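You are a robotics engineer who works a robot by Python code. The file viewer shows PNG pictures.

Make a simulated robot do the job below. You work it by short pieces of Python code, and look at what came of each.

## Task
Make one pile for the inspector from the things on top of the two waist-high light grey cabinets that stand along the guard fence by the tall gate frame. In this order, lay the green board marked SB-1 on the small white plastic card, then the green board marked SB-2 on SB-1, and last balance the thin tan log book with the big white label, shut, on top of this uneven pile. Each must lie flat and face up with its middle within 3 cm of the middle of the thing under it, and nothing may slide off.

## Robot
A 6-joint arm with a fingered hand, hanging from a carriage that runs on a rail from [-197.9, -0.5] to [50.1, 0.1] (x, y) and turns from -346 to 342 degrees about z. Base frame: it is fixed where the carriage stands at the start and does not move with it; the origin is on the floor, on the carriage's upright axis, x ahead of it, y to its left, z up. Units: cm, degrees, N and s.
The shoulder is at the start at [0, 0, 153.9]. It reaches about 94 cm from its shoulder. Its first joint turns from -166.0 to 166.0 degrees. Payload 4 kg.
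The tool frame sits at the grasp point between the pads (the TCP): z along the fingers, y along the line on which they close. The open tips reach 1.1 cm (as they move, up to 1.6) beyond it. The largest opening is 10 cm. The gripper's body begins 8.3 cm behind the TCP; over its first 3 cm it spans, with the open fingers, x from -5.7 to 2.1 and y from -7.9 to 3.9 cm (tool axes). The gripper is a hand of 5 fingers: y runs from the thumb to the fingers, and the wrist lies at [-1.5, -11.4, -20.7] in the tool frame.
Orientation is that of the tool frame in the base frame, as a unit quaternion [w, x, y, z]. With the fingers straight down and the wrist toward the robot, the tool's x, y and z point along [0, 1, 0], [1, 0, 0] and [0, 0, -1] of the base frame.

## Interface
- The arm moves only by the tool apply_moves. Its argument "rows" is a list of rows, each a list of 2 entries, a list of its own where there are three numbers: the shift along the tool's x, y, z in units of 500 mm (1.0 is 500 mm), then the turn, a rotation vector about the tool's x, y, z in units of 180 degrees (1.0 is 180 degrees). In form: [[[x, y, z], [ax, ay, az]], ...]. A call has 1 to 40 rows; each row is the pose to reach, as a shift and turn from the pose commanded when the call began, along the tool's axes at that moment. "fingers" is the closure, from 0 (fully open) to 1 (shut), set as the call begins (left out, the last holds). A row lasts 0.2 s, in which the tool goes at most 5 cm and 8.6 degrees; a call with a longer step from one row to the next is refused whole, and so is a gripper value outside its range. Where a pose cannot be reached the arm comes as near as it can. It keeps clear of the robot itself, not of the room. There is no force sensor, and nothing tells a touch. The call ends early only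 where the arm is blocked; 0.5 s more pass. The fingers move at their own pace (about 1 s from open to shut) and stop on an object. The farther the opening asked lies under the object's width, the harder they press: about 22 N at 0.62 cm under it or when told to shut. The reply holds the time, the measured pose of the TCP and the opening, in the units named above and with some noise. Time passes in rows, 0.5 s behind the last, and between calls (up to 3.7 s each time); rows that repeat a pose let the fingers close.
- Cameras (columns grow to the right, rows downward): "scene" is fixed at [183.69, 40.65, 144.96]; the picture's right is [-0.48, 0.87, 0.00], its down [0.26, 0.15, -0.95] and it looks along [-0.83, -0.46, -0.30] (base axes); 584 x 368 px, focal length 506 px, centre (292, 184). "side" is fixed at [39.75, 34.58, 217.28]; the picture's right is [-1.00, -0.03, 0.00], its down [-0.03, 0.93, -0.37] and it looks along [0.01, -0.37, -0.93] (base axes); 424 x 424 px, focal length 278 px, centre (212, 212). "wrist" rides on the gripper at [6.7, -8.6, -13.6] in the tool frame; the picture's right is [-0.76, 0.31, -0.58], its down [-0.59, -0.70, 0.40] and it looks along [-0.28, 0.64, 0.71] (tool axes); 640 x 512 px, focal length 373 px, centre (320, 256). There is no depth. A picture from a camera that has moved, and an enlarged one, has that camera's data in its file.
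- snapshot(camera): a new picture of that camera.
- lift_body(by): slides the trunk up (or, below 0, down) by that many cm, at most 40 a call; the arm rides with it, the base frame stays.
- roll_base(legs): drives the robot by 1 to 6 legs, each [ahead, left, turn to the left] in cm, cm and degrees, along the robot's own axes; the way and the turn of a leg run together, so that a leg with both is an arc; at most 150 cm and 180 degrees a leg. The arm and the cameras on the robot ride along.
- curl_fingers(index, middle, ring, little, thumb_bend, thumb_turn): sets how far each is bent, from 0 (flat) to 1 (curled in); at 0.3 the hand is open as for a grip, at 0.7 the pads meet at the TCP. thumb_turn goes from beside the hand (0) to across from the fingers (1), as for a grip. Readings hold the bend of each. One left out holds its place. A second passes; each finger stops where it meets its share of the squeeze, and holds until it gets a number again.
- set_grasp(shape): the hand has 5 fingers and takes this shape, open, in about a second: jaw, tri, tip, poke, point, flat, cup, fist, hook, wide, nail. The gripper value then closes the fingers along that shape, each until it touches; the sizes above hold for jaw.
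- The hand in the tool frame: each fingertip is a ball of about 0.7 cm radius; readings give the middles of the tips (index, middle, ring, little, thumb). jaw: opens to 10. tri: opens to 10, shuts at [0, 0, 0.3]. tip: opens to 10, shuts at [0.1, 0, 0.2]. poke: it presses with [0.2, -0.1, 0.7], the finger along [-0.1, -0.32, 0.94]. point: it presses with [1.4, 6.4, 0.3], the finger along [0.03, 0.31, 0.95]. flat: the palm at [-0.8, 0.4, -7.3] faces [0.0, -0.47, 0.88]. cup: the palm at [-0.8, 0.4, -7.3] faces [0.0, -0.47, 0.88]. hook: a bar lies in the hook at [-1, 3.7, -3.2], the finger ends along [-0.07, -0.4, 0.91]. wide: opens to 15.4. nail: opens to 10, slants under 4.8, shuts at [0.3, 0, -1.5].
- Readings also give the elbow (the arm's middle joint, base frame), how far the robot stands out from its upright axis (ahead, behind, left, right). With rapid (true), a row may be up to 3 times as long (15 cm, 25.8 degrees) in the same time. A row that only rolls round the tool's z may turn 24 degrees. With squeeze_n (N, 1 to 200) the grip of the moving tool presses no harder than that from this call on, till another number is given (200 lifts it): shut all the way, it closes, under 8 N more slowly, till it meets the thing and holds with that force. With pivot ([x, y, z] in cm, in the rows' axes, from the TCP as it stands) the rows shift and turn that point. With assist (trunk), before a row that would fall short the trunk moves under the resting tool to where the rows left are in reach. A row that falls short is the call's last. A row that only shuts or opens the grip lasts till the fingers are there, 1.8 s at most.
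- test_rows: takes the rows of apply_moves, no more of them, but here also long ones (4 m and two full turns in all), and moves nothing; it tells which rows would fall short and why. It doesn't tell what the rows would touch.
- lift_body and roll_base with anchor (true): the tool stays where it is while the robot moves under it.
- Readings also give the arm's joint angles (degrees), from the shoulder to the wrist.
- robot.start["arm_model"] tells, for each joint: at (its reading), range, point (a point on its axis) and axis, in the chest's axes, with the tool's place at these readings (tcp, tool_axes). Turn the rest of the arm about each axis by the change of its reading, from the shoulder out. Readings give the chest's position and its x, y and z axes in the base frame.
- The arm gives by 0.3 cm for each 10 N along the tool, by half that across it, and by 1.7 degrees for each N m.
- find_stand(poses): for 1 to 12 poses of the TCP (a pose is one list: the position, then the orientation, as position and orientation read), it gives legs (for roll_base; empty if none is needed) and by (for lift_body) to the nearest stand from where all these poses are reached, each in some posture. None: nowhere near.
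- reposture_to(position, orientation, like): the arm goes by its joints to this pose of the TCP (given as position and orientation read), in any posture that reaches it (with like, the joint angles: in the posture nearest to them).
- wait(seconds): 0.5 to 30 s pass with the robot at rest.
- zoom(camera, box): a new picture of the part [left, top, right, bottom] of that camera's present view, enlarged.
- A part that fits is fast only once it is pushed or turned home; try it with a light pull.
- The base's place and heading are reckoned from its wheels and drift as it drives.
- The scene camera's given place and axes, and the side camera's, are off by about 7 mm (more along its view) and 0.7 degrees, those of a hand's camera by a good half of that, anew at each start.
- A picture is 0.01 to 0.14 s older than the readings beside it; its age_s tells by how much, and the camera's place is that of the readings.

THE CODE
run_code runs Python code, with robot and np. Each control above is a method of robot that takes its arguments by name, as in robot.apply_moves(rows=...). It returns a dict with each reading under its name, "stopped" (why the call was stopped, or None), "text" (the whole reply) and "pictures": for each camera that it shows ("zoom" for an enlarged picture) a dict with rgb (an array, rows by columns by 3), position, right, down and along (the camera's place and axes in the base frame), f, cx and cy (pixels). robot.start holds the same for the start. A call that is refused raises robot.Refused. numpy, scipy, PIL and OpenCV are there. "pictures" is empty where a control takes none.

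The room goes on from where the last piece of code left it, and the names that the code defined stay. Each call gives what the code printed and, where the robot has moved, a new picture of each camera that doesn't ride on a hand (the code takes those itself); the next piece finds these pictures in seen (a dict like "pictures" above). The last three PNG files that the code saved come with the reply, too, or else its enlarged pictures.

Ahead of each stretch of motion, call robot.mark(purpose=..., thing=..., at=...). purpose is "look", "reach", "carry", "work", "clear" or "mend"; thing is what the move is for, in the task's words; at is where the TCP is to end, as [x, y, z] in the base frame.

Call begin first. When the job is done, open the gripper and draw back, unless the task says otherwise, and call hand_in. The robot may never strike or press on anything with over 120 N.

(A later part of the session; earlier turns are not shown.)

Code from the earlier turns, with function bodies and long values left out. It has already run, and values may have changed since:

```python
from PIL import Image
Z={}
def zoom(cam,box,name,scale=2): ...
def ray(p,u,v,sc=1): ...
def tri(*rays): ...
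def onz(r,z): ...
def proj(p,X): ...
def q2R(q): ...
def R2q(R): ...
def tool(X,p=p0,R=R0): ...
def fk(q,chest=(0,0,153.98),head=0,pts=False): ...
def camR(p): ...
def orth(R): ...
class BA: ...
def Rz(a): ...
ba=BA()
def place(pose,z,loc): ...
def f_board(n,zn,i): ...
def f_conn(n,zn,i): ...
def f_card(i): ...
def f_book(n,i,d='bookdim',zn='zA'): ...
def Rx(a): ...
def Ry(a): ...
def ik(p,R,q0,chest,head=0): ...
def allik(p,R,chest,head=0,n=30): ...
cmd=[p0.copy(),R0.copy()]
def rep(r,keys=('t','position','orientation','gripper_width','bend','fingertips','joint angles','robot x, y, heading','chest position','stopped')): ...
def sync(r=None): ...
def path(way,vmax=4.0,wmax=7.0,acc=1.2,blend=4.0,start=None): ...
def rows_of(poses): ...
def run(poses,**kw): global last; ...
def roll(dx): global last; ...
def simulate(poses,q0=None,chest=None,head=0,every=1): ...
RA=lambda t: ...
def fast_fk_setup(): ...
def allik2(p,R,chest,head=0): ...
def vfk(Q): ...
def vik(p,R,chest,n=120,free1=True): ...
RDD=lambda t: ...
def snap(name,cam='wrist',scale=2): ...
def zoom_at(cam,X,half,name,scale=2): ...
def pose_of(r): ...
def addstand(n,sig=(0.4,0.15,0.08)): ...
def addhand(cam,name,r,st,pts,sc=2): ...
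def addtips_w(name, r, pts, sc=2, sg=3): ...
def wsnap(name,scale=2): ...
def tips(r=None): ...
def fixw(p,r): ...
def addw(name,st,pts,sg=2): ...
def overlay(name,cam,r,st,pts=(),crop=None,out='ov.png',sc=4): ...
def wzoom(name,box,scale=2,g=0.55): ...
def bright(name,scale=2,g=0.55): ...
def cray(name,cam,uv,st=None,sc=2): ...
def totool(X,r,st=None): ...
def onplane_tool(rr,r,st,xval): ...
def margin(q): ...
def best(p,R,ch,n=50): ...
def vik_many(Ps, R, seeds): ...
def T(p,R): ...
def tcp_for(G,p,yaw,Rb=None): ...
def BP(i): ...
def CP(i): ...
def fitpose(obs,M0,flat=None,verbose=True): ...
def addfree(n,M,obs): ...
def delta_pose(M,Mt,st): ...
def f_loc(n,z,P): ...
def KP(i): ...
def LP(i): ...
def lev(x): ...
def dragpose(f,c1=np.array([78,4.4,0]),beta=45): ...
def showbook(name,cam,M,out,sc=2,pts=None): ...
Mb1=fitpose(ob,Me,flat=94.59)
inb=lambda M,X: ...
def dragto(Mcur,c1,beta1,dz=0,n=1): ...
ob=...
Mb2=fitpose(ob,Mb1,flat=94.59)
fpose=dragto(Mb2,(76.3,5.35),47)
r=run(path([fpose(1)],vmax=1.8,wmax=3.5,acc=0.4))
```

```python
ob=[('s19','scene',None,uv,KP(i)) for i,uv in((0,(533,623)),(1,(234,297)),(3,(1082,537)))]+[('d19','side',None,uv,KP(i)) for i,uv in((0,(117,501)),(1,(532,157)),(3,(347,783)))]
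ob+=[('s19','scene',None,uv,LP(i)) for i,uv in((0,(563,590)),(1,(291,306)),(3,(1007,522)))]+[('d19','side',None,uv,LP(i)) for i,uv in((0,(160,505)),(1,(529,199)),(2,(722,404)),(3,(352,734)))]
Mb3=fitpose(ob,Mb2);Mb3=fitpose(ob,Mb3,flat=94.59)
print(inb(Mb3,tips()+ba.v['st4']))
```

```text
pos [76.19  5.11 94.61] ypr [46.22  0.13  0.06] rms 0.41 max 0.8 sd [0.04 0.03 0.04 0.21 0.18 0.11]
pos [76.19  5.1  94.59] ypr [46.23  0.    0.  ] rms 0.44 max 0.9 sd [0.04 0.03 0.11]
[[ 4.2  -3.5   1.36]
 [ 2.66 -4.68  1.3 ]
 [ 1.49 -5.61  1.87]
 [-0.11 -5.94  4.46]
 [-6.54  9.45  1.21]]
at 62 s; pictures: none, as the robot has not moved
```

```python
PSI=54.0;PHI=31.0
dirn=Rz(PSI)@[0,-1,0]
A=(np.array([70.5,6.5,100.0]),Rz(70)@RDD(86))
P=path([(cmd[0]+[0,0,3],cmd[1]),A],vmax=2.5,wmax=6,acc=0.6,blend=2)
q=simulate(P,head=-.25,every=3)
print('roll')
for cx in np.linspace(40.6,2.5,5): q=simulate([A],q0=q,chest=(cx,0,154))
print('lift')
for zc in np.linspace(154,131,5): q=simulate([A],q0=q,chest=(2.5,0,zc))
pre=np.array([76.19,5.1-.23,95.8])-dirn*(8.3+1.0+4.5);print(pre)
P=path([(pre+[0,0,3]-dirn*1.5,Rz(PSI+2)@RDD(PHI+15)),(pre,Rz(PSI)@RDD(PHI))],start=A,vmax=3,wmax=7,acc=0.7,blend=3)
q=simulate(P,q0=q,chest=(2.5,0,131))
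```

```text
0 [72.87  5.64 94.17] [-40. -16. 109.  63. -55. -21.] e0.00 elbow [ 36.  -4. 117.] j4 [ 55.  12. 115.] j5 [ 62.   9. 115.]
3 [72.04  5.94 97.81] [-45. -16. 116.  77. -55. -27.] e0.00 elbow [ 36.  -4. 117.] j4 [ 54.  13. 118.] j5 [ 61.   9. 118.]
6 [70.61  6.46 99.84] [-50. -18. 121.  84. -52. -19.] e0.49 elbow [ 36.  -6. 118.] j4 [ 52.  13. 119.] j5 [ 58.   9. 119.]
7 [ 70.5   6.5 100. ] [-51. -18. 121.  84. -52. -18.] e0.60 elbow [ 35.  -6. 118.] j4 [ 51.  13. 119.] j5 [ 58.   9. 120.]
roll
0 [ 70.5   6.5 100. ] [-51. -18. 121.  84. -52. -18.] e0.64 elbow [ 35.  -6. 118.] j4 [ 51.  13. 119.] j5 [ 58.   9. 119.]
0 [ 70.5   6.5 100. ] [-35.  -6. 110.  71. -56. -21.] e0.00 elbow [ 31.  -0. 117.] j4 [ 52.  14. 119.] j5 [ 58.   9. 120.]
0 [ 70.5   6.5 100. ] [-25.   6.  96.  57. -57. -15.] e0.00 elbow [ 28.   3. 117.] j4 [ 51.  14. 119.] j5 [ 58.   9. 120.]
0 [ 70.5   6.5 100. ] [-18.  19.  77.  44. -54.  -7.] e0.00 elbow [ 27.   5. 120.] j4 [ 51.  13. 119.] j5 [ 58.   9. 120.]
0 [ 70.5   6.5 100. ] [-14.  36.  49.  31. -45.   4.] e0.00 elbow [ 27.   6. 126.] j4 [ 50.  12. 120.] j5 [ 58.   9. 120.]
lift
0 [ 70.5   6.5 100. ] [-14.  36.  49.  31. -45.   4.] e0.00 elbow [ 27.   6. 126.] j4 [ 50.  12. 120.] j5 [ 58.   9. 120.]
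0 [ 70.5   6.5 100. ] [-15.  36.  60.  39. -54.  -6.] e0.00 elbow [ 26.   6. 120.] j4 [ 51.  13. 119.] j5 [ 58.   9. 120.]
0 [ 70.5   6.5 100. ] [-16.  38.  67.  50. -60. -18.] e0.00 elbow [ 28.   7. 116.] j4 [ 52.  14. 119.] j5 [ 58.   9. 120.]
0 [ 70.5   6.5 100. ] [-17.  43.  70.  64. -64. -32.] e0.00 elbow [ 29.   8. 112.] j4 [ 53.  15. 119.] j5 [ 58.   9. 120.]
0 [ 70.5   6.5 100. ] [-18.  50.  70.  79. -66. -48.] e0.00 elbow [ 32.   9. 110.] j4 [ 54.  16. 119.] j5 [ 58.   9. 120.]
[65.03 12.98 95.8 ]
0 [70.24  6.78 99.95] [-18.  49.  71.  79. -64. -47.] e0.00 elbow [ 31.  10. 109.] j4 [ 54.  17. 119.] j5 [ 57.  10. 119.]
1 [69.73  7.34 99.86] [-20.  46.  75.  79. -61. -46.] e0.00 elbow [ 30.  10. 108.] j4 [ 52.  18. 118.] j5 [ 56.  11. 119.]
2 [68.97  8.19 99.72] [-23.  43.  79.  79. -55. -44.] e0.00 elbow [ 28.  11. 106.] j4 [ 50.  20. 117.] j5 [ 54.  13. 117.]
3 [67.94  9.31 99.54] [-26.  39.  83.  78. -48. -40.] e0.00 elbow [ 26.  12. 105.] j4 [ 47.  22. 114.] j5 [ 52.  16. 115.]
4 [66.85 10.52 99.35] [-30.  35.  84.  77. -39. -35.] e0.00 elbow [ 24.  12. 103.] j4 [ 44.  24. 112.] j5 [ 49.  18. 113.]
5 [65.75 11.72 99.15] [-34.  33.  84.  77. -30. -29.] e0.00 elbow [ 22.  13. 102.] j4 [ 42.  26. 110.] j5 [ 47.  21. 111.]
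6 [64.68 12.91 98.94] [-38.  31.  82.  77. -21. -23.] e0.00 elbow [ 20.  14. 101.] j4 [ 39.  28. 107.] j5 [ 45.  23. 108.]
7 [64.19 13.53 98.31] [-40.  30.  77.  77. -12. -16.] e0.00 elbow [ 19.  14. 101.] j4 [ 38.  30. 104.] j5 [ 44.  25. 105.]
8 [64.4  13.43 97.34] [-40.  29.  71.  76.  -4. -10.] e0.00 elbow [ 19.  14. 100.] j4 [ 38.  30. 101.] j5 [ 44.  26. 101.]
9 [64.74 13.19 96.5 ] [-40.  30.  64.  75.   1.  -4.] e0.00 elbow [ 19.  14. 101.] j4 [38. 30. 99.] j5 [45. 26. 99.]
10 [64.95 13.04 95.99] [-40.  31.  60.  76.   5.  -0.] e0.00 elbow [ 19.  14. 101.] j4 [39. 30. 97.] j5 [45. 26. 97.]
11 [65.03 12.98 95.8 ] [-40.  31.  57.  76.   6.   1.] e0.00 elbow [ 20.  14. 101.] j4 [39. 30. 97.] j5 [45. 26. 97.]
at 62 s; pictures: none, as the robot has not moved
```

```python
A=(np.array([72.6,5.9,98.3]),Rz(76)@RDD(88))
P=path([(np.array([73.15,5.55,96.3]),cmd[1]),A],vmax=1.6,wmax=5,acc=0.5,blend=1.2)
q=simulate(P,head=-.25,every=2)
for cx in np.linspace(40.6,3.5,3): q=simulate([A],q0=q,chest=(cx,0,154))
for zc in np.linspace(154,133,3): q=simulate([A],q0=q,chest=(3.5,0,zc))
for phi in(26,31,38):
    simulate([(pre,Rz(PSI)@RDD(phi)),(pre+4.5*dirn,Rz(PSI)@RDD(phi))],q0=[-40,31,0,57,76,6,1],chest=(3.5,0,133))
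```

```text
0 [72.92  5.62 94.1 ] [-40. -16. 109.  63. -55. -21.] e0.00 elbow [ 36.  -4. 117.] j4 [ 55.  12. 115.] j5 [ 62.   9. 115.]
2 [73.07  5.59 96.29] [-40. -15. 113.  69. -56. -27.] e0.00 elbow [ 36.  -4. 117.] j4 [ 55.  12. 117.] j5 [ 62.   9. 117.]
4 [72.74  5.81 97.78] [-40. -18. 117.  66. -56. -18.] e0.00 elbow [ 35.  -5. 118.] j4 [ 54.  11. 118.] j5 [ 61.   8. 118.]
6 [72.6  5.9 98.3] [-40. -19. 119.  64. -56. -13.] e0.00 elbow [ 34.  -5. 118.] j4 [ 53.  11. 118.] j5 [ 60.   7. 119.]
0 [72.6  5.9 98.3] [-40. -19. 118.  65. -56. -13.] e0.00 elbow [ 34.  -5. 118.] j4 [ 53.  11. 118.] j5 [ 60.   7. 119.]
0 [72.6  5.9 98.3] [-18.   6.  93.  40. -58.  -9.] e0.00 elbow [ 29.   2. 117.] j4 [ 53.  10. 118.] j5 [ 60.   7. 119.]
0 [72.6  5.9 98.3] [-10.  39.  43.  20. -43.   5.] e0.00 elbow [ 29.   5. 127.] j4 [ 53.   9. 120.] j5 [ 60.   7. 119.]
0 [72.6  5.9 98.3] [-10.  39.  43.  20. -43.   5.] e0.00 elbow [ 29.   5. 127.] j4 [ 53.   9. 120.] j5 [ 60.   7. 119.]
0 [72.6  5.9 98.3] [-12.  38.  63.  33. -60.  -9.] e0.00 elbow [ 29.   5. 116.] j4 [ 53.  10. 117.] j5 [ 60.   7. 119.]
0 [72.6  5.9 98.3] [-14.  46.  69.  59. -70. -35.] e0.00 elbow [ 32.   7. 110.] j4 [ 55.  13. 117.] j5 [ 60.   7. 119.]
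0 [65.03 12.98 95.8 ] [-41.  33.  46.  79.  13.  12.] e0.00 elbow [ 21.  15. 104.] j4 [39. 31. 95.] j5 [45. 26. 95.]
1 [68.67 10.34 95.8 ] [-36.  37.  38.  75.  15.  15.] e0.00 elbow [ 24.  15. 105.] j4 [43. 28. 95.] j5 [49. 23. 95.]
0 [65.03 12.98 95.8 ] [-41.  30.  54.  77.   7.   5.] e0.00 elbow [ 20.  14. 103.] j4 [39. 30. 97.] j5 [45. 26. 97.]
1 [68.67 10.34 95.8 ] [-35.  33.  49.  72.   8.   7.] e0.00 elbow [ 23.  14. 104.] j4 [42. 28. 97.] j5 [49. 23. 97.]
0 [65.03 12.98 95.8 ] [-40.  29.  63.  76.  -1.  -2.] e0.00 elbow [ 20.  14. 102.] j4 [39. 30. 99.] j5 [ 45.  25. 100.]
1 [68.67 10.34 95.8 ] [-35.  32.  58.  71.  -1.   0.] e0.00 elbow [ 22.  13. 103.] j4 [ 43.  27. 100.] j5 [ 49.  23. 100.]
at 62 s; pictures: none, as the robot has not moved
```

```python
robot.mark(purpose='reach',thing='thin tan log book',at=[68.7,10.3,95.8])
r=run(P);rep(r,('position','joint angles'))
last=robot.roll_base(legs=[[-37.0,0,0]],anchor=True);rep(last,('position','orientation','joint angles','chest position','chest axes','stopped'))
if not last['stopped']:
    last=robot.lift_body(by=-21.0,anchor=True);print(last['text'])
sync()
zoom_at('scene',[77,4,97],62,'s20');zoom_at('side',[72,4,97],55,'d20')
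```

```text
rows 7 err [ 0.   -0.05 -0.05] [-0.17 -0.02  0.03] stopped None
position [72.6, 5.85, 98.25]
joint angles [-39.6, -19.1, 0.0, 118.5, 64.5, -55.8, -13.8]
position [72.71, 5.55, 98.36]
orientation [0.016, 0.789, 0.614, 0.011]
joint angles [-10.4, 38.4, 0.0, 42.7, 20.7, -42.7, 4.6]
chest position [3.49, -0.07, 153.9]
chest axes [[1.0, -0.009, -0.0001], [0.009, 1.0, 0.0], [0.0001, 0.0, 1.0]]
stopped None
t: 75.2
position: [72.64, 5.51, 98.26]
orientation: [0.016, 0.789, 0.614, 0.011]
gripper_width: 15.38
shape: wide
bend: [0.1, 0.13, 0.1, 0.0, 0.0, 1.0]
fingertips: [[0.65, 8.34, -1.98], [-1.05, 8.5, -1.71], [-2.82, 8.39, -1.9], [-4.72, 7.65, -4.19], [-0.01, -8.53, -1.4]]
joint angles: [-14.4, 45.5, 0.0, 69.4, 59.3, -69.7, -35.3]
elbow: [32.1, 7.13, 109.81]
trunk travel left (down, up): [-28.2, 31.8]
robot x, y, heading: [3.62, -0.09, -0.6]
stands out: [78.2, 9.4, 18.9, 11.0]
chest position: [3.63, 0.04, 133.09]
chest axes: [[1.0, -0.009, 0.0], [0.009, 1.0, 0.0], [0.0, 0.0, 1.0]]
at 75 s; pictures: scene, side, s20.png, d20.png
```

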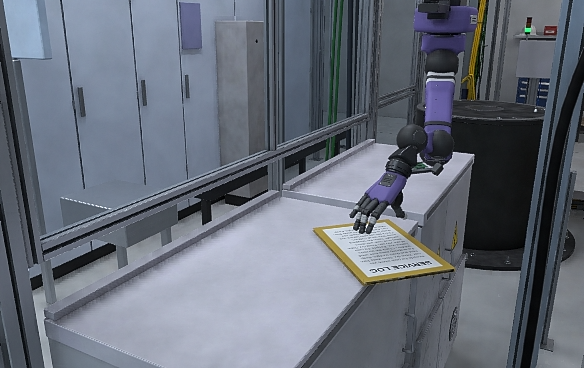

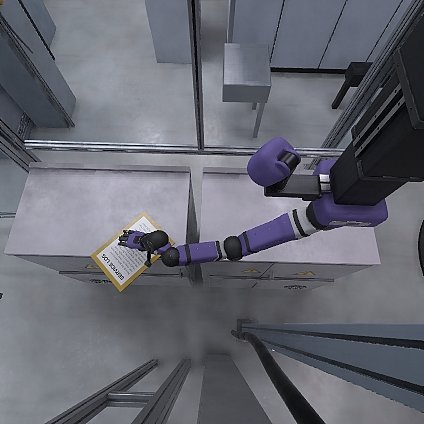

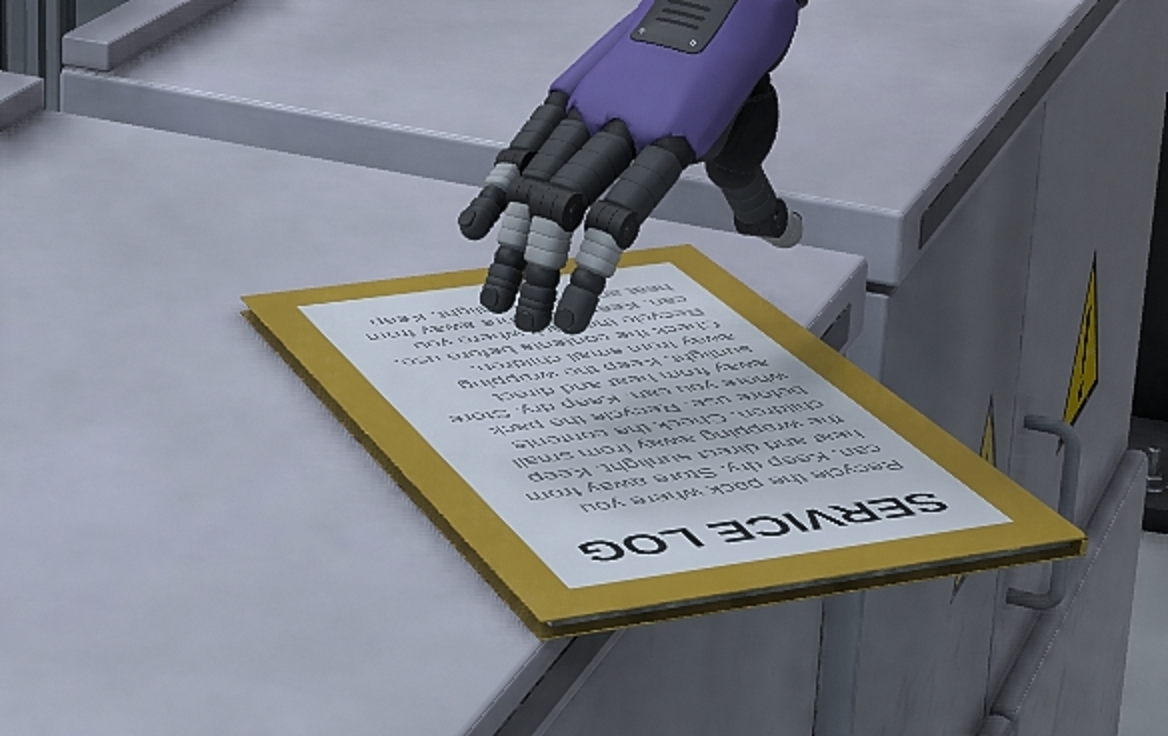

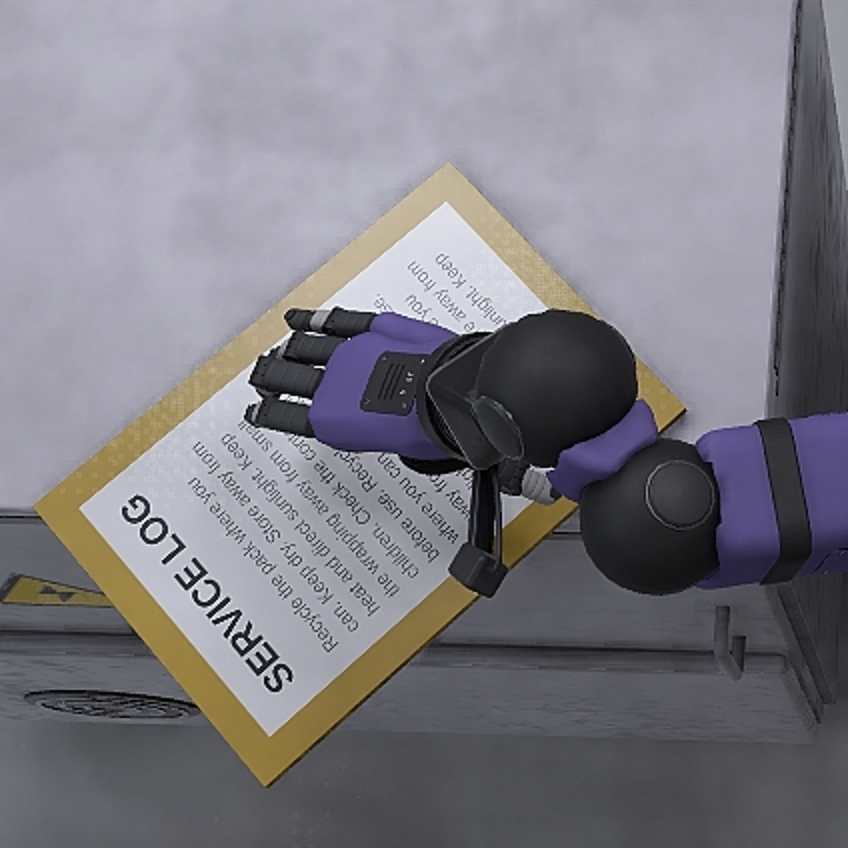

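```python
last=robot.curl_fingers(index=0.85,middle=0.85,ring=1.0,little=1.0,thumb_bend=0.45,thumb_turn=1.0);rep(last)
wsnap('w21');bright('w21');zoom_at('scene',[72,6,101],36,'s21');bright('s21');zoom_at('side',[70,6,101],25,'d21');bright('d21')
```

```text
t 76.5
position [72.64, 5.49, 98.21]
orientation [0.016, 0.789, 0.614, 0.011]
gripper_width 12.29
bend [0.21, 0.22, 0.24, 0.15, 0.21, 1.0]
fingertips [[1.32, 7.06, -1.07], [-1.31, 7.01, -0.85], [-3.57, 6.65, -0.82], [-5.63, 6.29, -2.99], [-0.17, -6.57, 0.06]]
joint angles [-14.4, 45.5, 0.0, 69.3, 59.2, -69.7, -35.2]
robot x, y, heading [3.62, -0.09, -0.6]
chest position [3.63, 0.04, 133.1]
stopped None
at 76 s; pictures: scene, side, w21.png, s21.png, d21.png
```

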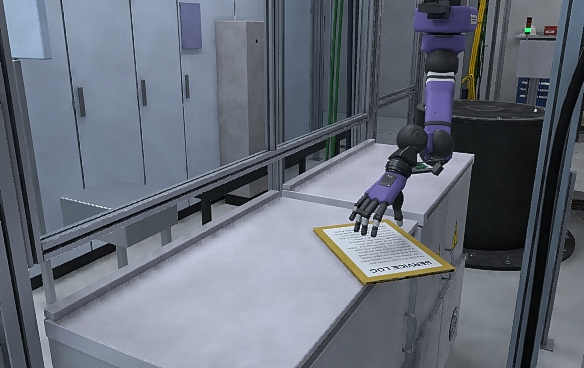

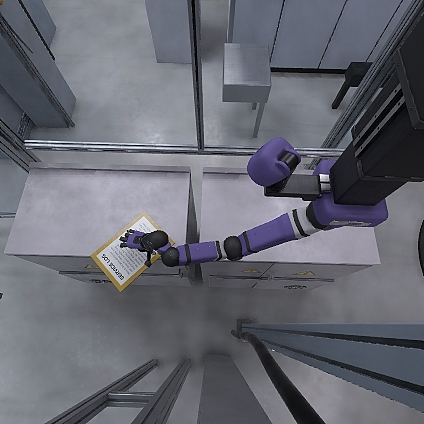

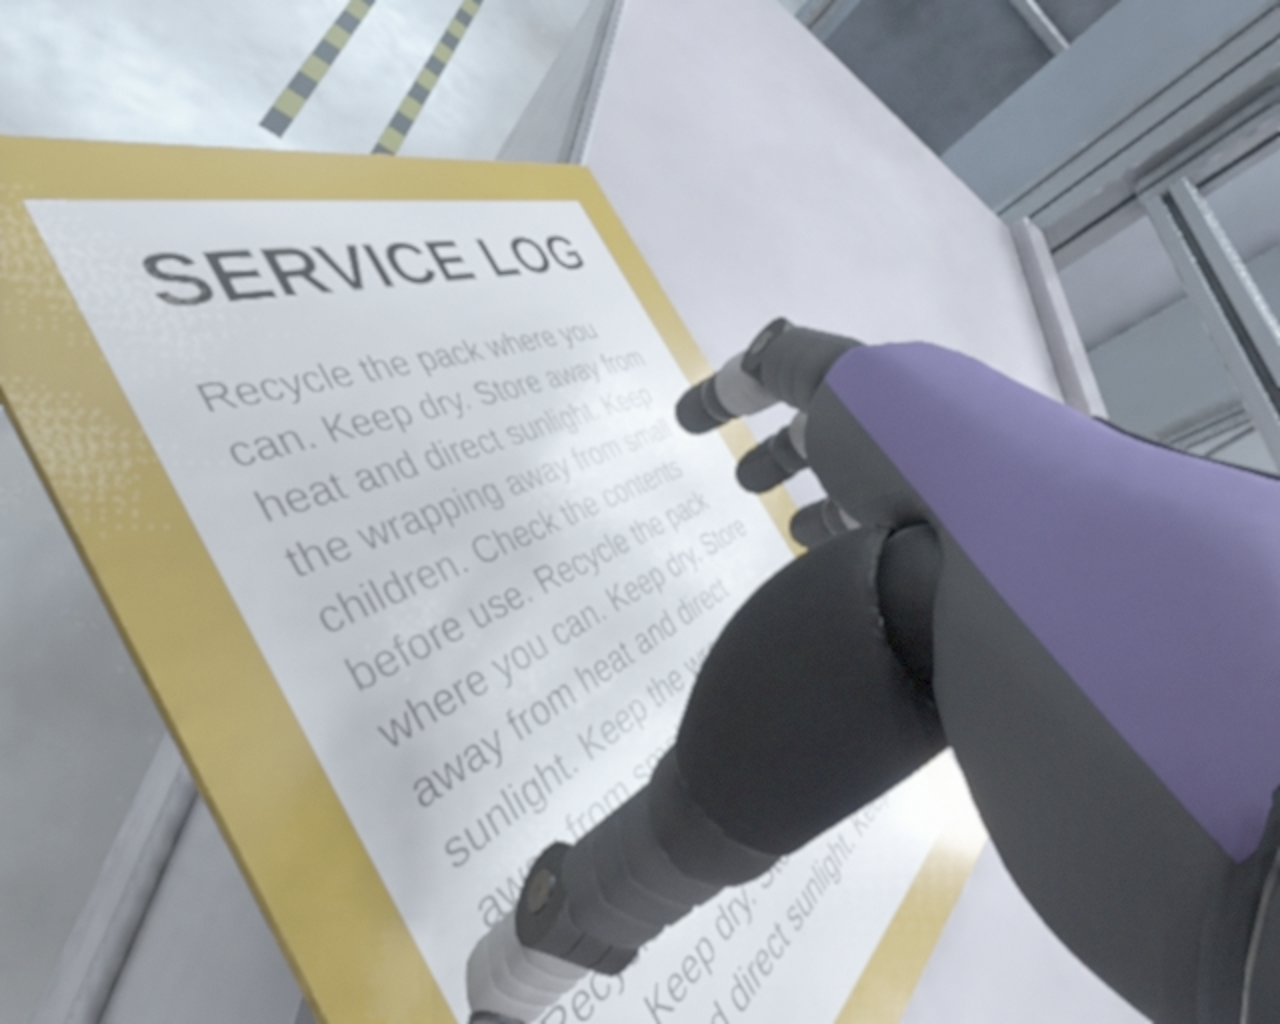

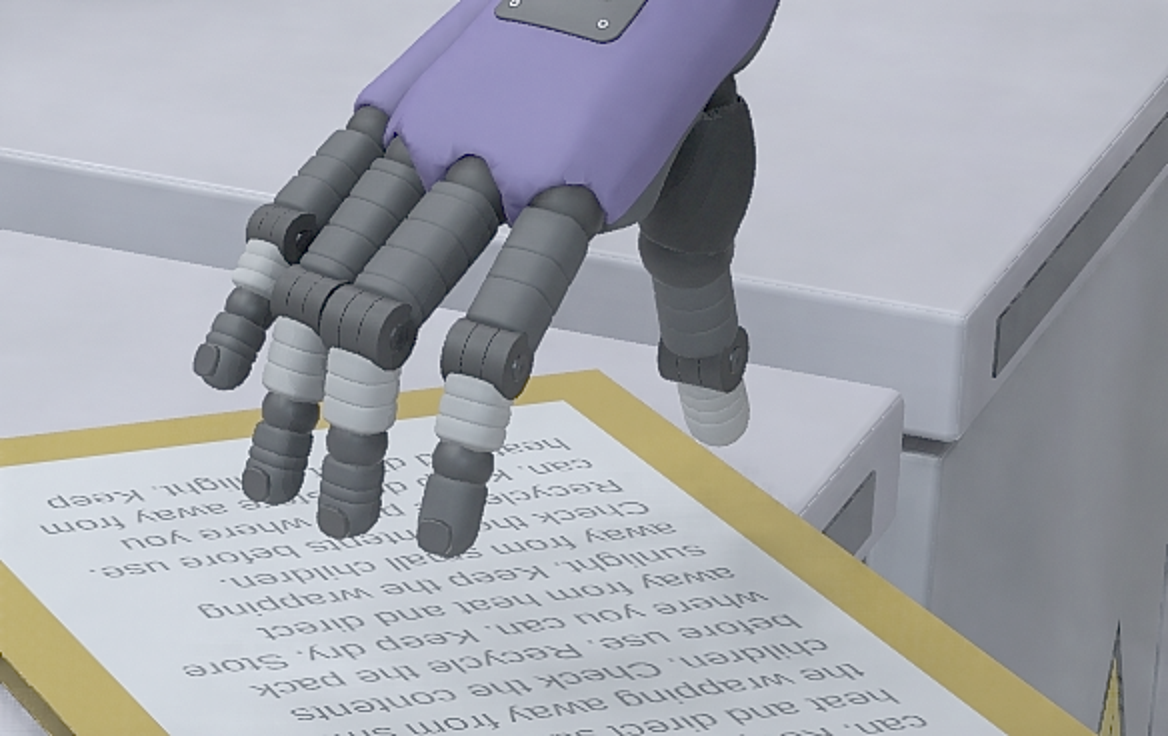

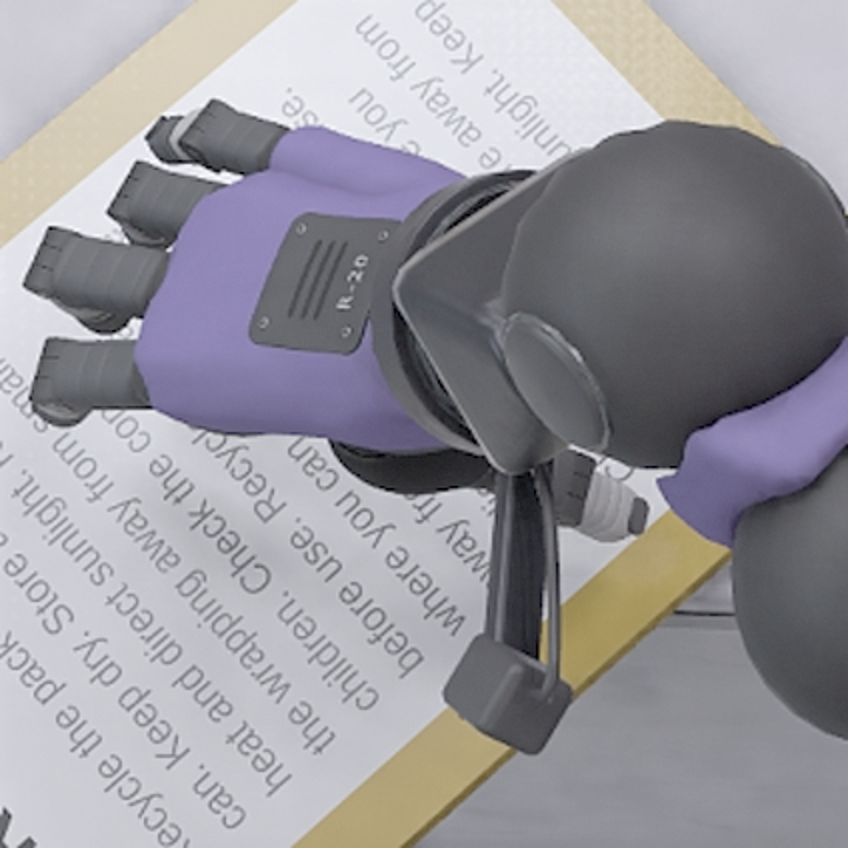

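```python
r=robot.snapshot(camera='wrist');print(r['text']);print(last['text'])
Image.fromarray(r['pictures']['wrist']['rgb']).save('tmp.png')
```

```text
taken
t: 76.5
position: [72.64, 5.49, 98.21]
orientation: [0.016, 0.789, 0.614, 0.011]
gripper_width: 12.29
shape: fingers
bend: [0.21, 0.22, 0.24, 0.15, 0.21, 1.0]
fingertips: [[1.32, 7.06, -1.07], [-1.31, 7.01, -0.85], [-3.57, 6.65, -0.82], [-5.63, 6.29, -2.99], [-0.17, -6.57, 0.06]]
joint angles: [-14.4, 45.5, 0.0, 69.3, 59.2, -69.7, -35.2]
elbow: [31.76, 6.97, 109.81]
trunk travel left (down, up): [-28.2, 31.8]
robot x, y, heading: [3.62, -0.09, -0.6]
stands out: [77.0, 9.4, 18.9, 11.0]
chest position: [3.63, 0.04, 133.1]
chest axes: [[1.0, -0.009, 0.0], [0.009, 1.0, 0.0], [0.0, 0.0, 1.0]]
at 76 s; pictures: tmp.png
```

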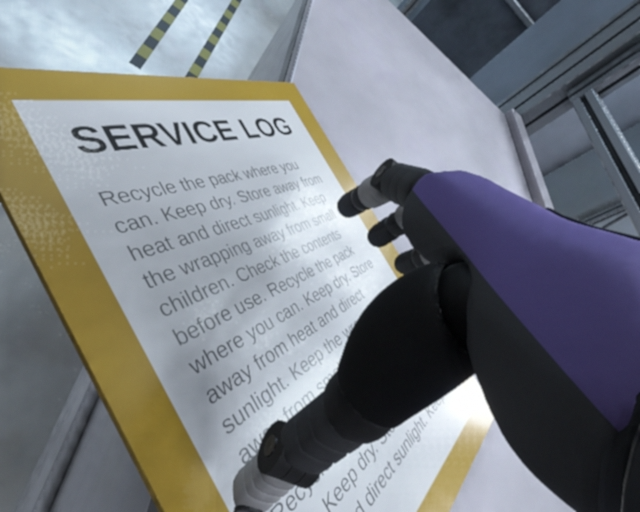

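```python
ob=[('s20','scene',None,uv,KP(i)) for i,uv in((0,(541,623)),(1,(241,297)),(2,(690,244)),(3,(1088,536)))]+[('d20','side',None,uv,KP(i)) for i,uv in((0,(34,505)),(1,(449,161)),(2,(686,410)),(3,(265,787)))]
ob+=[('d20','side',None,uv,LP(i)) for i,uv in((0,(78,509)),(1,(446,202)),(3,(270,737)))]
Mb4=fitpose(ob,Mb3,flat=94.59)
ow=[('w21','wrist',None,uv,P) for uv,P in(((588,167),KP(0)),((581,202),LP(0)),((23,199),LP(3)))]
Mb4w=fitpose(ow,Mb3,flat=94.59)
def boxdist(X,M,lo,hi):
    L=inb(M,X);return np.linalg.norm(np.maximum(0,np.maximum(np.array(lo)-L,L-np.array(hi))),axis=1)
def clear(poses,S,Mbook,off=np.zeros(3)):
    S=np.array(S,float)
    for i,(p,R) in enumerate(poses):
        X=S[:,:3]@R.T+p+off
        db=boxdist(X,Mbook,(-15.5,-11,0),(15.5,11,.8))-S[:,3]
        dc=np.minimum(boxdist(X,np.eye(4),(53,-40,0),(134,8.85,94.6)),boxdist(X,np.eye(4),(-35,-40,0),(47,8.7,94.6)))-S[:,3]
        print(i,p,'book %.1f (%d) cab %.1f (%d)'%(db.min(),db.argmin(),dc.min(),dc.argmin()))
SP=[(0,-6.6,0.06,.8),(0,-3.9,.3,.8),(0,-6.3,-2.2,1),(0,-4.5,-6,1.8),(.6,.7,.3,.8),(-1.1,.7,.4,.8),(-2.8,.7,0,.8),(-1,3,.6,.8),(-1,-1.3,-2.3,.8),(-3.2,-1.7,-6,.8),(6.7,-8.6,-13.6,2.2),(-1.5,-6.5,-14,3.8),(-1.5,-11.4,-20.7,4)]
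dirn=Rz(PSI)@[0,-1,0];cb=Mb4[:3,3]
pre=np.array([cb[0],cb[1]-.23,96.0])-dirn*13.8
P=path([(pre+[0,0,3.6]-dirn*0.5,Rz(PSI+4)@RDD(PHI+22)),(pre,Rz(PSI)@RDD(PHI))],vmax=3,wmax=7,acc=0.7,blend=3)
clear(P,SP,Mb4,np.array([0,.23,0]));simulate(P,head=-.5,every=3)
```

```text
pos [76.02  5.32 94.59] ypr [46.24  0.    0.  ] rms 0.39 max 1.0 sd [0.04 0.03 0.1 ]
pos [76.    5.07 94.59] ypr [45.97  0.    0.  ] rms 0.79 max 1.7 sd [0.06 0.04 0.23]
0 [72.32  5.83 98.31] book 1.6 (1) cab 2.4 (1)
1 [71.67  6.46 98.42] book 1.4 (0) cab 2.2 (0)
2 [70.7   7.4  98.58] book 1.2 (0) cab 2.0 (0)
3 [69.4   8.66 98.79] book 1.2 (1) cab 2.3 (1)
4 [68.02 10.02 99.02] book 1.6 (1) cab 3.1 (1)
5 [66.63 11.37 99.24] book 2.9 (1) cab 4.0 (5)
6 [65.33 12.64 99.4 ] book 3.4 (5) cab 4.6 (6)
7 [64.64 13.32 99.02] book 3.4 (5) cab 4.5 (6)
8 [64.62 13.37 98.08] book 2.7 (5) cab 3.7 (6)
9 [64.72 13.29 97.19] book 2.1 (5) cab 3.0 (6)
10 [64.8  13.24 96.54] book 1.6 (5) cab 2.5 (6)
11 [64.84 13.21 96.15] book 1.4 (5) cab 2.2 (6)
12 [64.86 13.2  96.  ] book 1.3 (5) cab 2.1 (6)
0 [72.32  5.83 98.31] [-15.  44.  71.  61. -68. -36.] e0.00 elbow [ 31.   7. 109.] j4 [ 55.  14. 117.] j5 [ 60.   8. 118.]
3 [69.4   8.66 98.79] [-24.  37.  82.  71. -53. -37.] e0.00 elbow [ 27.  10. 106.] j4 [ 48.  20. 114.] j5 [ 53.  14. 116.]
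6 [65.33 12.64 99.4 ] [-37.  30.  85.  77. -27. -26.] e0.00 elbow [ 21.  13. 103.] j4 [ 41.  27. 110.] j5 [ 46.  22. 110.]
9 [64.72 13.29 97.19] [-41.  28.  69.  76.  -3.  -6.] e0.00 elbow [ 19.  13. 102.] j4 [ 38.  30. 101.] j5 [ 45.  25. 101.]
12 [64.86 13.2  96.  ] [-42.  30.  55.  78.   7.   5.] e0.00 elbow [ 20.  14. 103.] j4 [39. 31. 97.] j5 [45. 26. 97.]
at 76 s; pictures: none, as the robot has not moved
```

```python
r=run(P,squeeze_n=200);rep(r)
wsnap('w22');bright('w22');zoom_at('scene',[66,12,98],36,'s22');bright('s22');zoom_at('side',[64,12,97],30,'d22');bright('d22')
```

```text
rows 13 err [-0.01  0.05 -0.06] [0.27 0.26 0.05] stopped None
t 79.6
position [64.85, 13.25, 95.94]
orientation [0.436, 0.777, 0.396, 0.223]
gripper_width 1.69
bend [0.85, 0.85, 0.99, 0.94, 0.46, 1.0]
fingertips [[0.4, -1.44, -1.57], [-0.89, -1.41, -1.8], [-2.28, -2.33, -4.74], [-3.33, -1.98, -4.38], [0.03, -3.97, 0.29]]
joint angles [-41.6, 30.2, 0.0, 55.0, 77.6, 6.8, 4.7]
robot x, y, heading [3.62, -0.09, -0.6]
chest position [3.62, 0.03, 133.1]
stopped None
at 80 s; pictures: scene, side, w22.png, s22.png, d22.png
```

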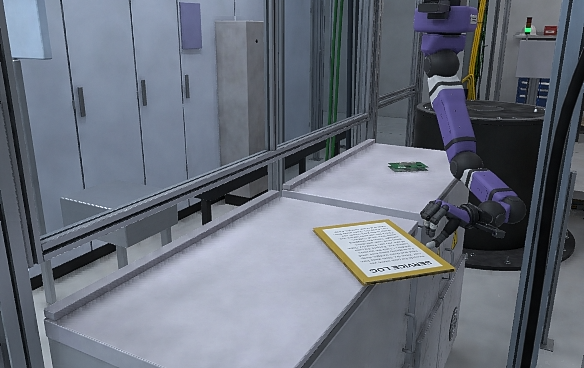

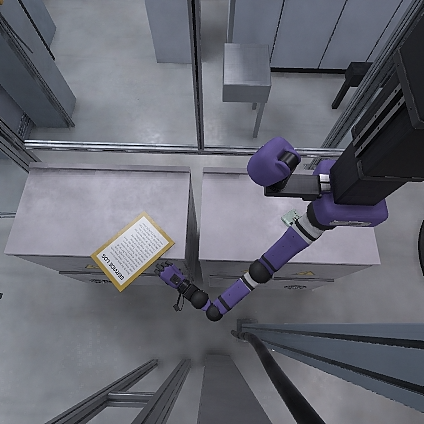

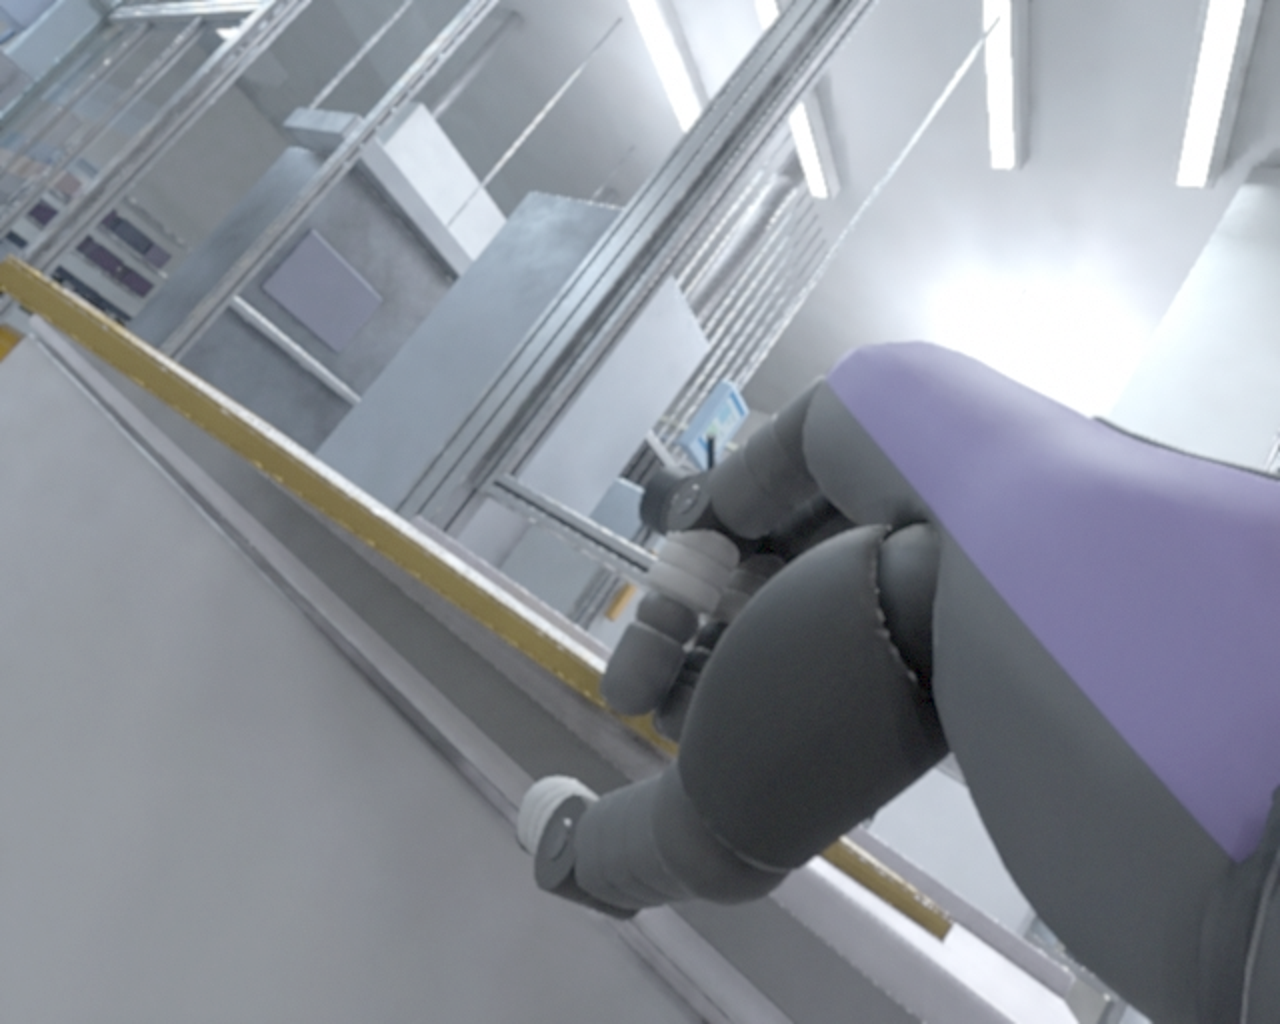

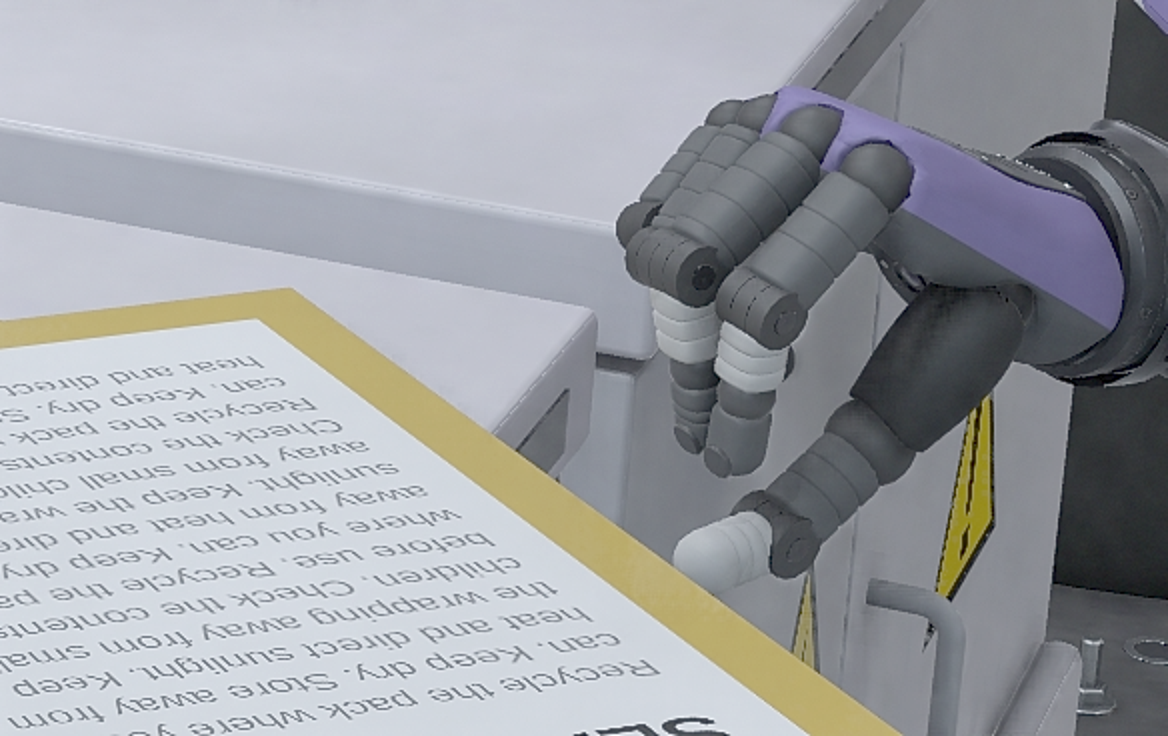

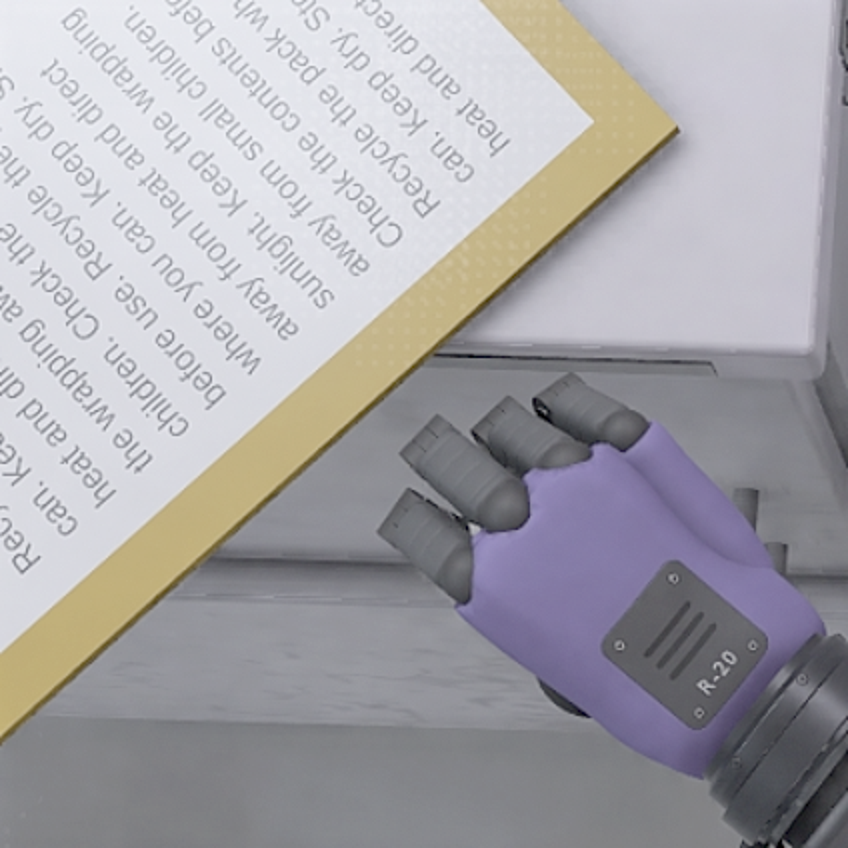

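```python
addstand('st5',(0.5,0.5,0.2))
addhand('side','d22',last,'st5',{'sc1':(699,713),'sc2':(753,646),'sc3':(619,646),'sc4':(673,579)})
addhand('scene','s22',last,'st5',{0:(738,447),4:(703,562)})
addtips_w('w22',last,{0:(634,684)})
ba.var('bk4',[76.02,5.32,46.24])
def f_bk(n,P): return lambda v:place(v[n],v['zA'][0],P)
for o in ob: ba.add(o[1],Z[o[0]],o[3],f_bk('bk4',o[4]),1.5,2,tag=o[0])
addw('w22','st5',(((951,924),f_bk('bk4',KP(2))),((944,942),f_bk('bk4',KP(2)*[1,1,0])),((12,258),f_bk('bk4',KP(3)))))
addw('w21','st5',[(o[3],f_bk('bk4',o[4])) for o in ow])
ba.solve();ba.show('st5','bk4','zA','wrist')
for k,a,b in(('tIPcap',(796,551),(560,836)),('iPIPcap',(784,324),(686,497)),('tMCP',(868,443),(735,815)),('iDIP',(745,402),(667,617))):
    X,e=tri(cray('s22','scene',a),cray('w22','wrist',b,'st5'));print(k,totool(X,last,'st5'),e)
for k,a,x in(('tMCP',(868,443),0),('tTip',(703,562),0),('tCMC',(985,315),0),('t_up1',(780,482),0),('t_up2',(826,432),0),('t_IPtop',(752,492),0),('t_IPbot',(783,577),0.7),('t_dtop',(735,514),0)):
    print(k,onplane_tool(cray('s22','scene',a),last,'st5',x))
zoom_at('scene',[63.5,14,94],16,'s22z');bright('s22z');wzoom('w22z',[240,300,440,460])
```

```text
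rms 0.6656672860327384
  big wrist w2tip4 [ 4.23 -1.05]
  big scene s21 [ 0.74 -2.69]
wrist_t [ 0.17 -0.03 -0.8 ] +- [0.06 0.05 0.04]
wrist_r [ 0.17 -0.24 -0.72] +- [0.12 0.13 0.1 ]
zA [94.56] +- [0.05]
st5 [0.04 0.19 0.14] +- [0.09 0.06 0.07]
bk4 [76.09  5.26 46.14] +- [0.08 0.07 0.11]
tIPcap [ 0.74 -4.99 -1.7 ] [0.01, 0.01]
iPIPcap [ 1.79  1.82 -3.5 ] [0.01, 0.01]
tMCP [-0.11 -4.6  -5.21] [0.09, 0.09]
iDIP [ 0.63 -0.24 -2.3 ] [0.08, 0.08]
tMCP [ 0.   -4.58 -5.11]
tTip [ 0.   -3.96  0.33]
tCMC [ 0.   -3.92 -9.54]
t_up1 [ 0.   -3.64 -2.48]
t_up2 [ 0.   -3.38 -4.2 ]
t_IPtop [ 0.   -3.28 -1.68]
t_IPbot [ 0.7  -5.41 -1.09]
t_dtop [ 0.   -3.46 -1.01]
at 80 s; pictures: s22z.png, w22z.png
```

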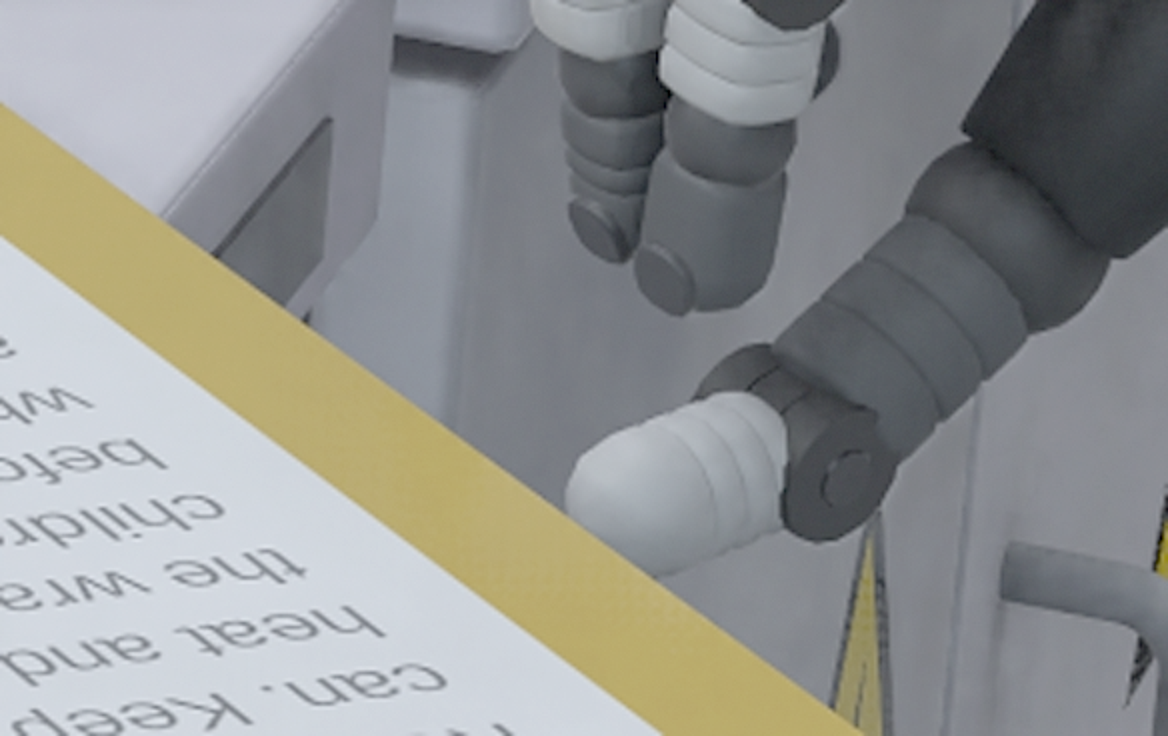

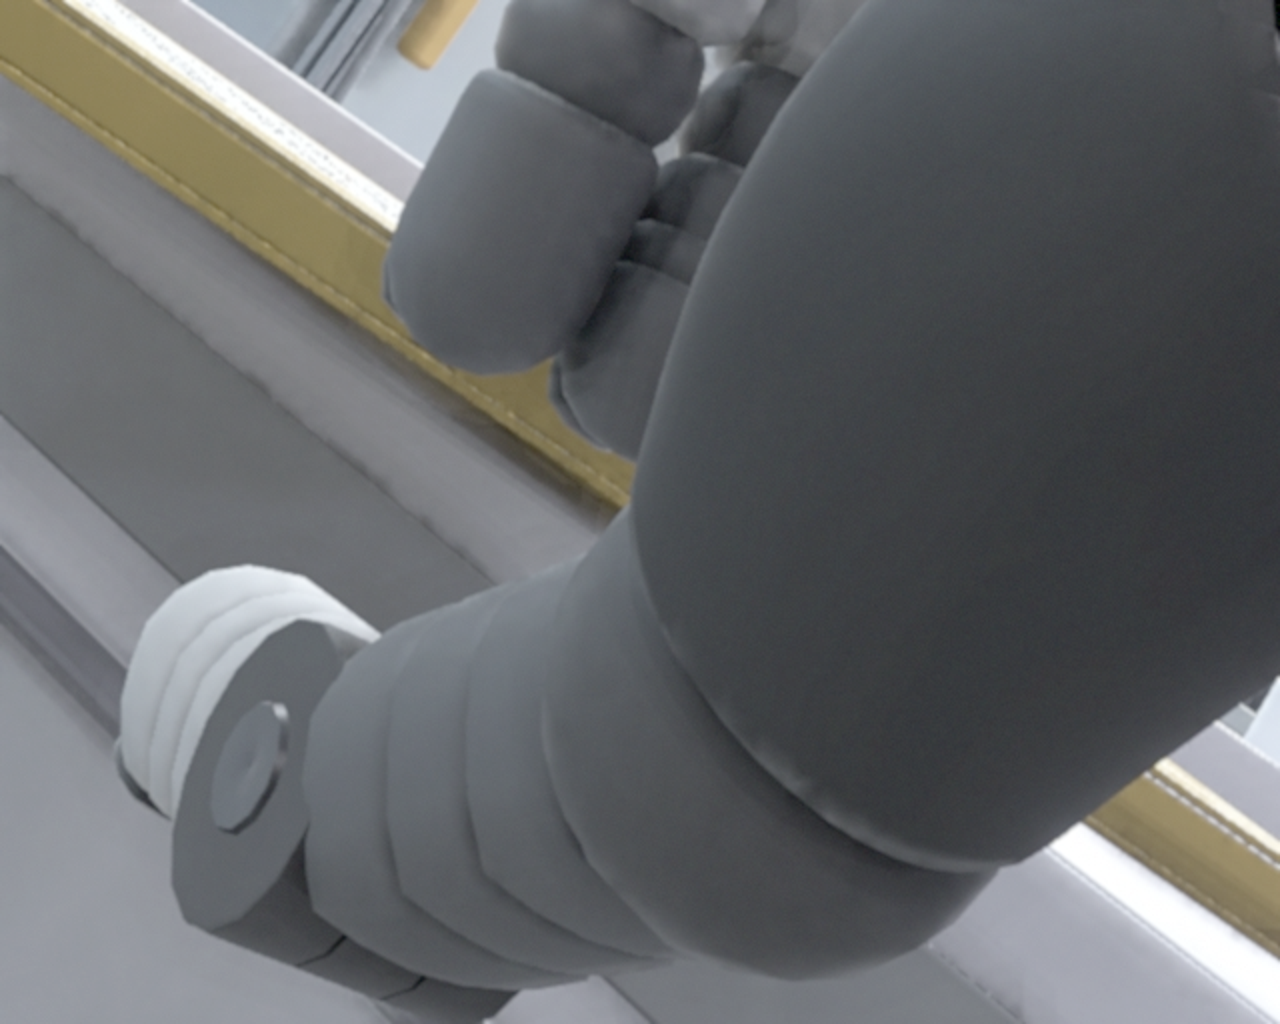

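```python
last=robot.curl_fingers(index=0.89,middle=0.88);rep(last)
wzoom('w23z',[240,300,440,460]);zoom_at('scene',[63.5,14,94],16,'s23z');bright('s23z')
for phi in(24,26,28):
    ft=np.array(last['fingertips']);s,c=np.sin(np.radians(phi)),np.cos(np.radians(phi))
    print(phi,'d',ft[:,1]*s+ft[:,2]*c,'u',ft[:,1]*c-ft[:,2]*s)
```

```text
t 80.5
position [64.86, 13.26, 95.95]
orientation [0.436, 0.777, 0.396, 0.223]
gripper_width 1.95
bend [0.89, 0.88, 1.0, 0.99, 0.44, 1.0]
fingertips [[0.41, -1.74, -2.31], [-0.96, -1.62, -2.27], [-2.34, -2.2, -5.3], [-3.41, -1.96, -5.38], [0.03, -3.97, 0.29]]
joint angles [-41.6, 30.2, 0.0, 55.1, 77.6, 6.7, 4.7]
robot x, y, heading [3.62, -0.09, -0.6]
chest position [3.63, 0.04, 133.1]
stopped None
24 d [-2.82 -2.73 -5.74 -5.71 -1.35] u [-0.65 -0.56  0.15  0.4  -3.74]
26 d [-2.84 -2.75 -5.73 -5.69 -1.48] u [-0.55 -0.46  0.35  0.6  -3.7 ]
28 d [-2.86 -2.76 -5.71 -5.67 -1.61] u [-0.45 -0.36  0.55  0.8  -3.64]
at 81 s; pictures: scene, side, w23z.png, s23z.png
```

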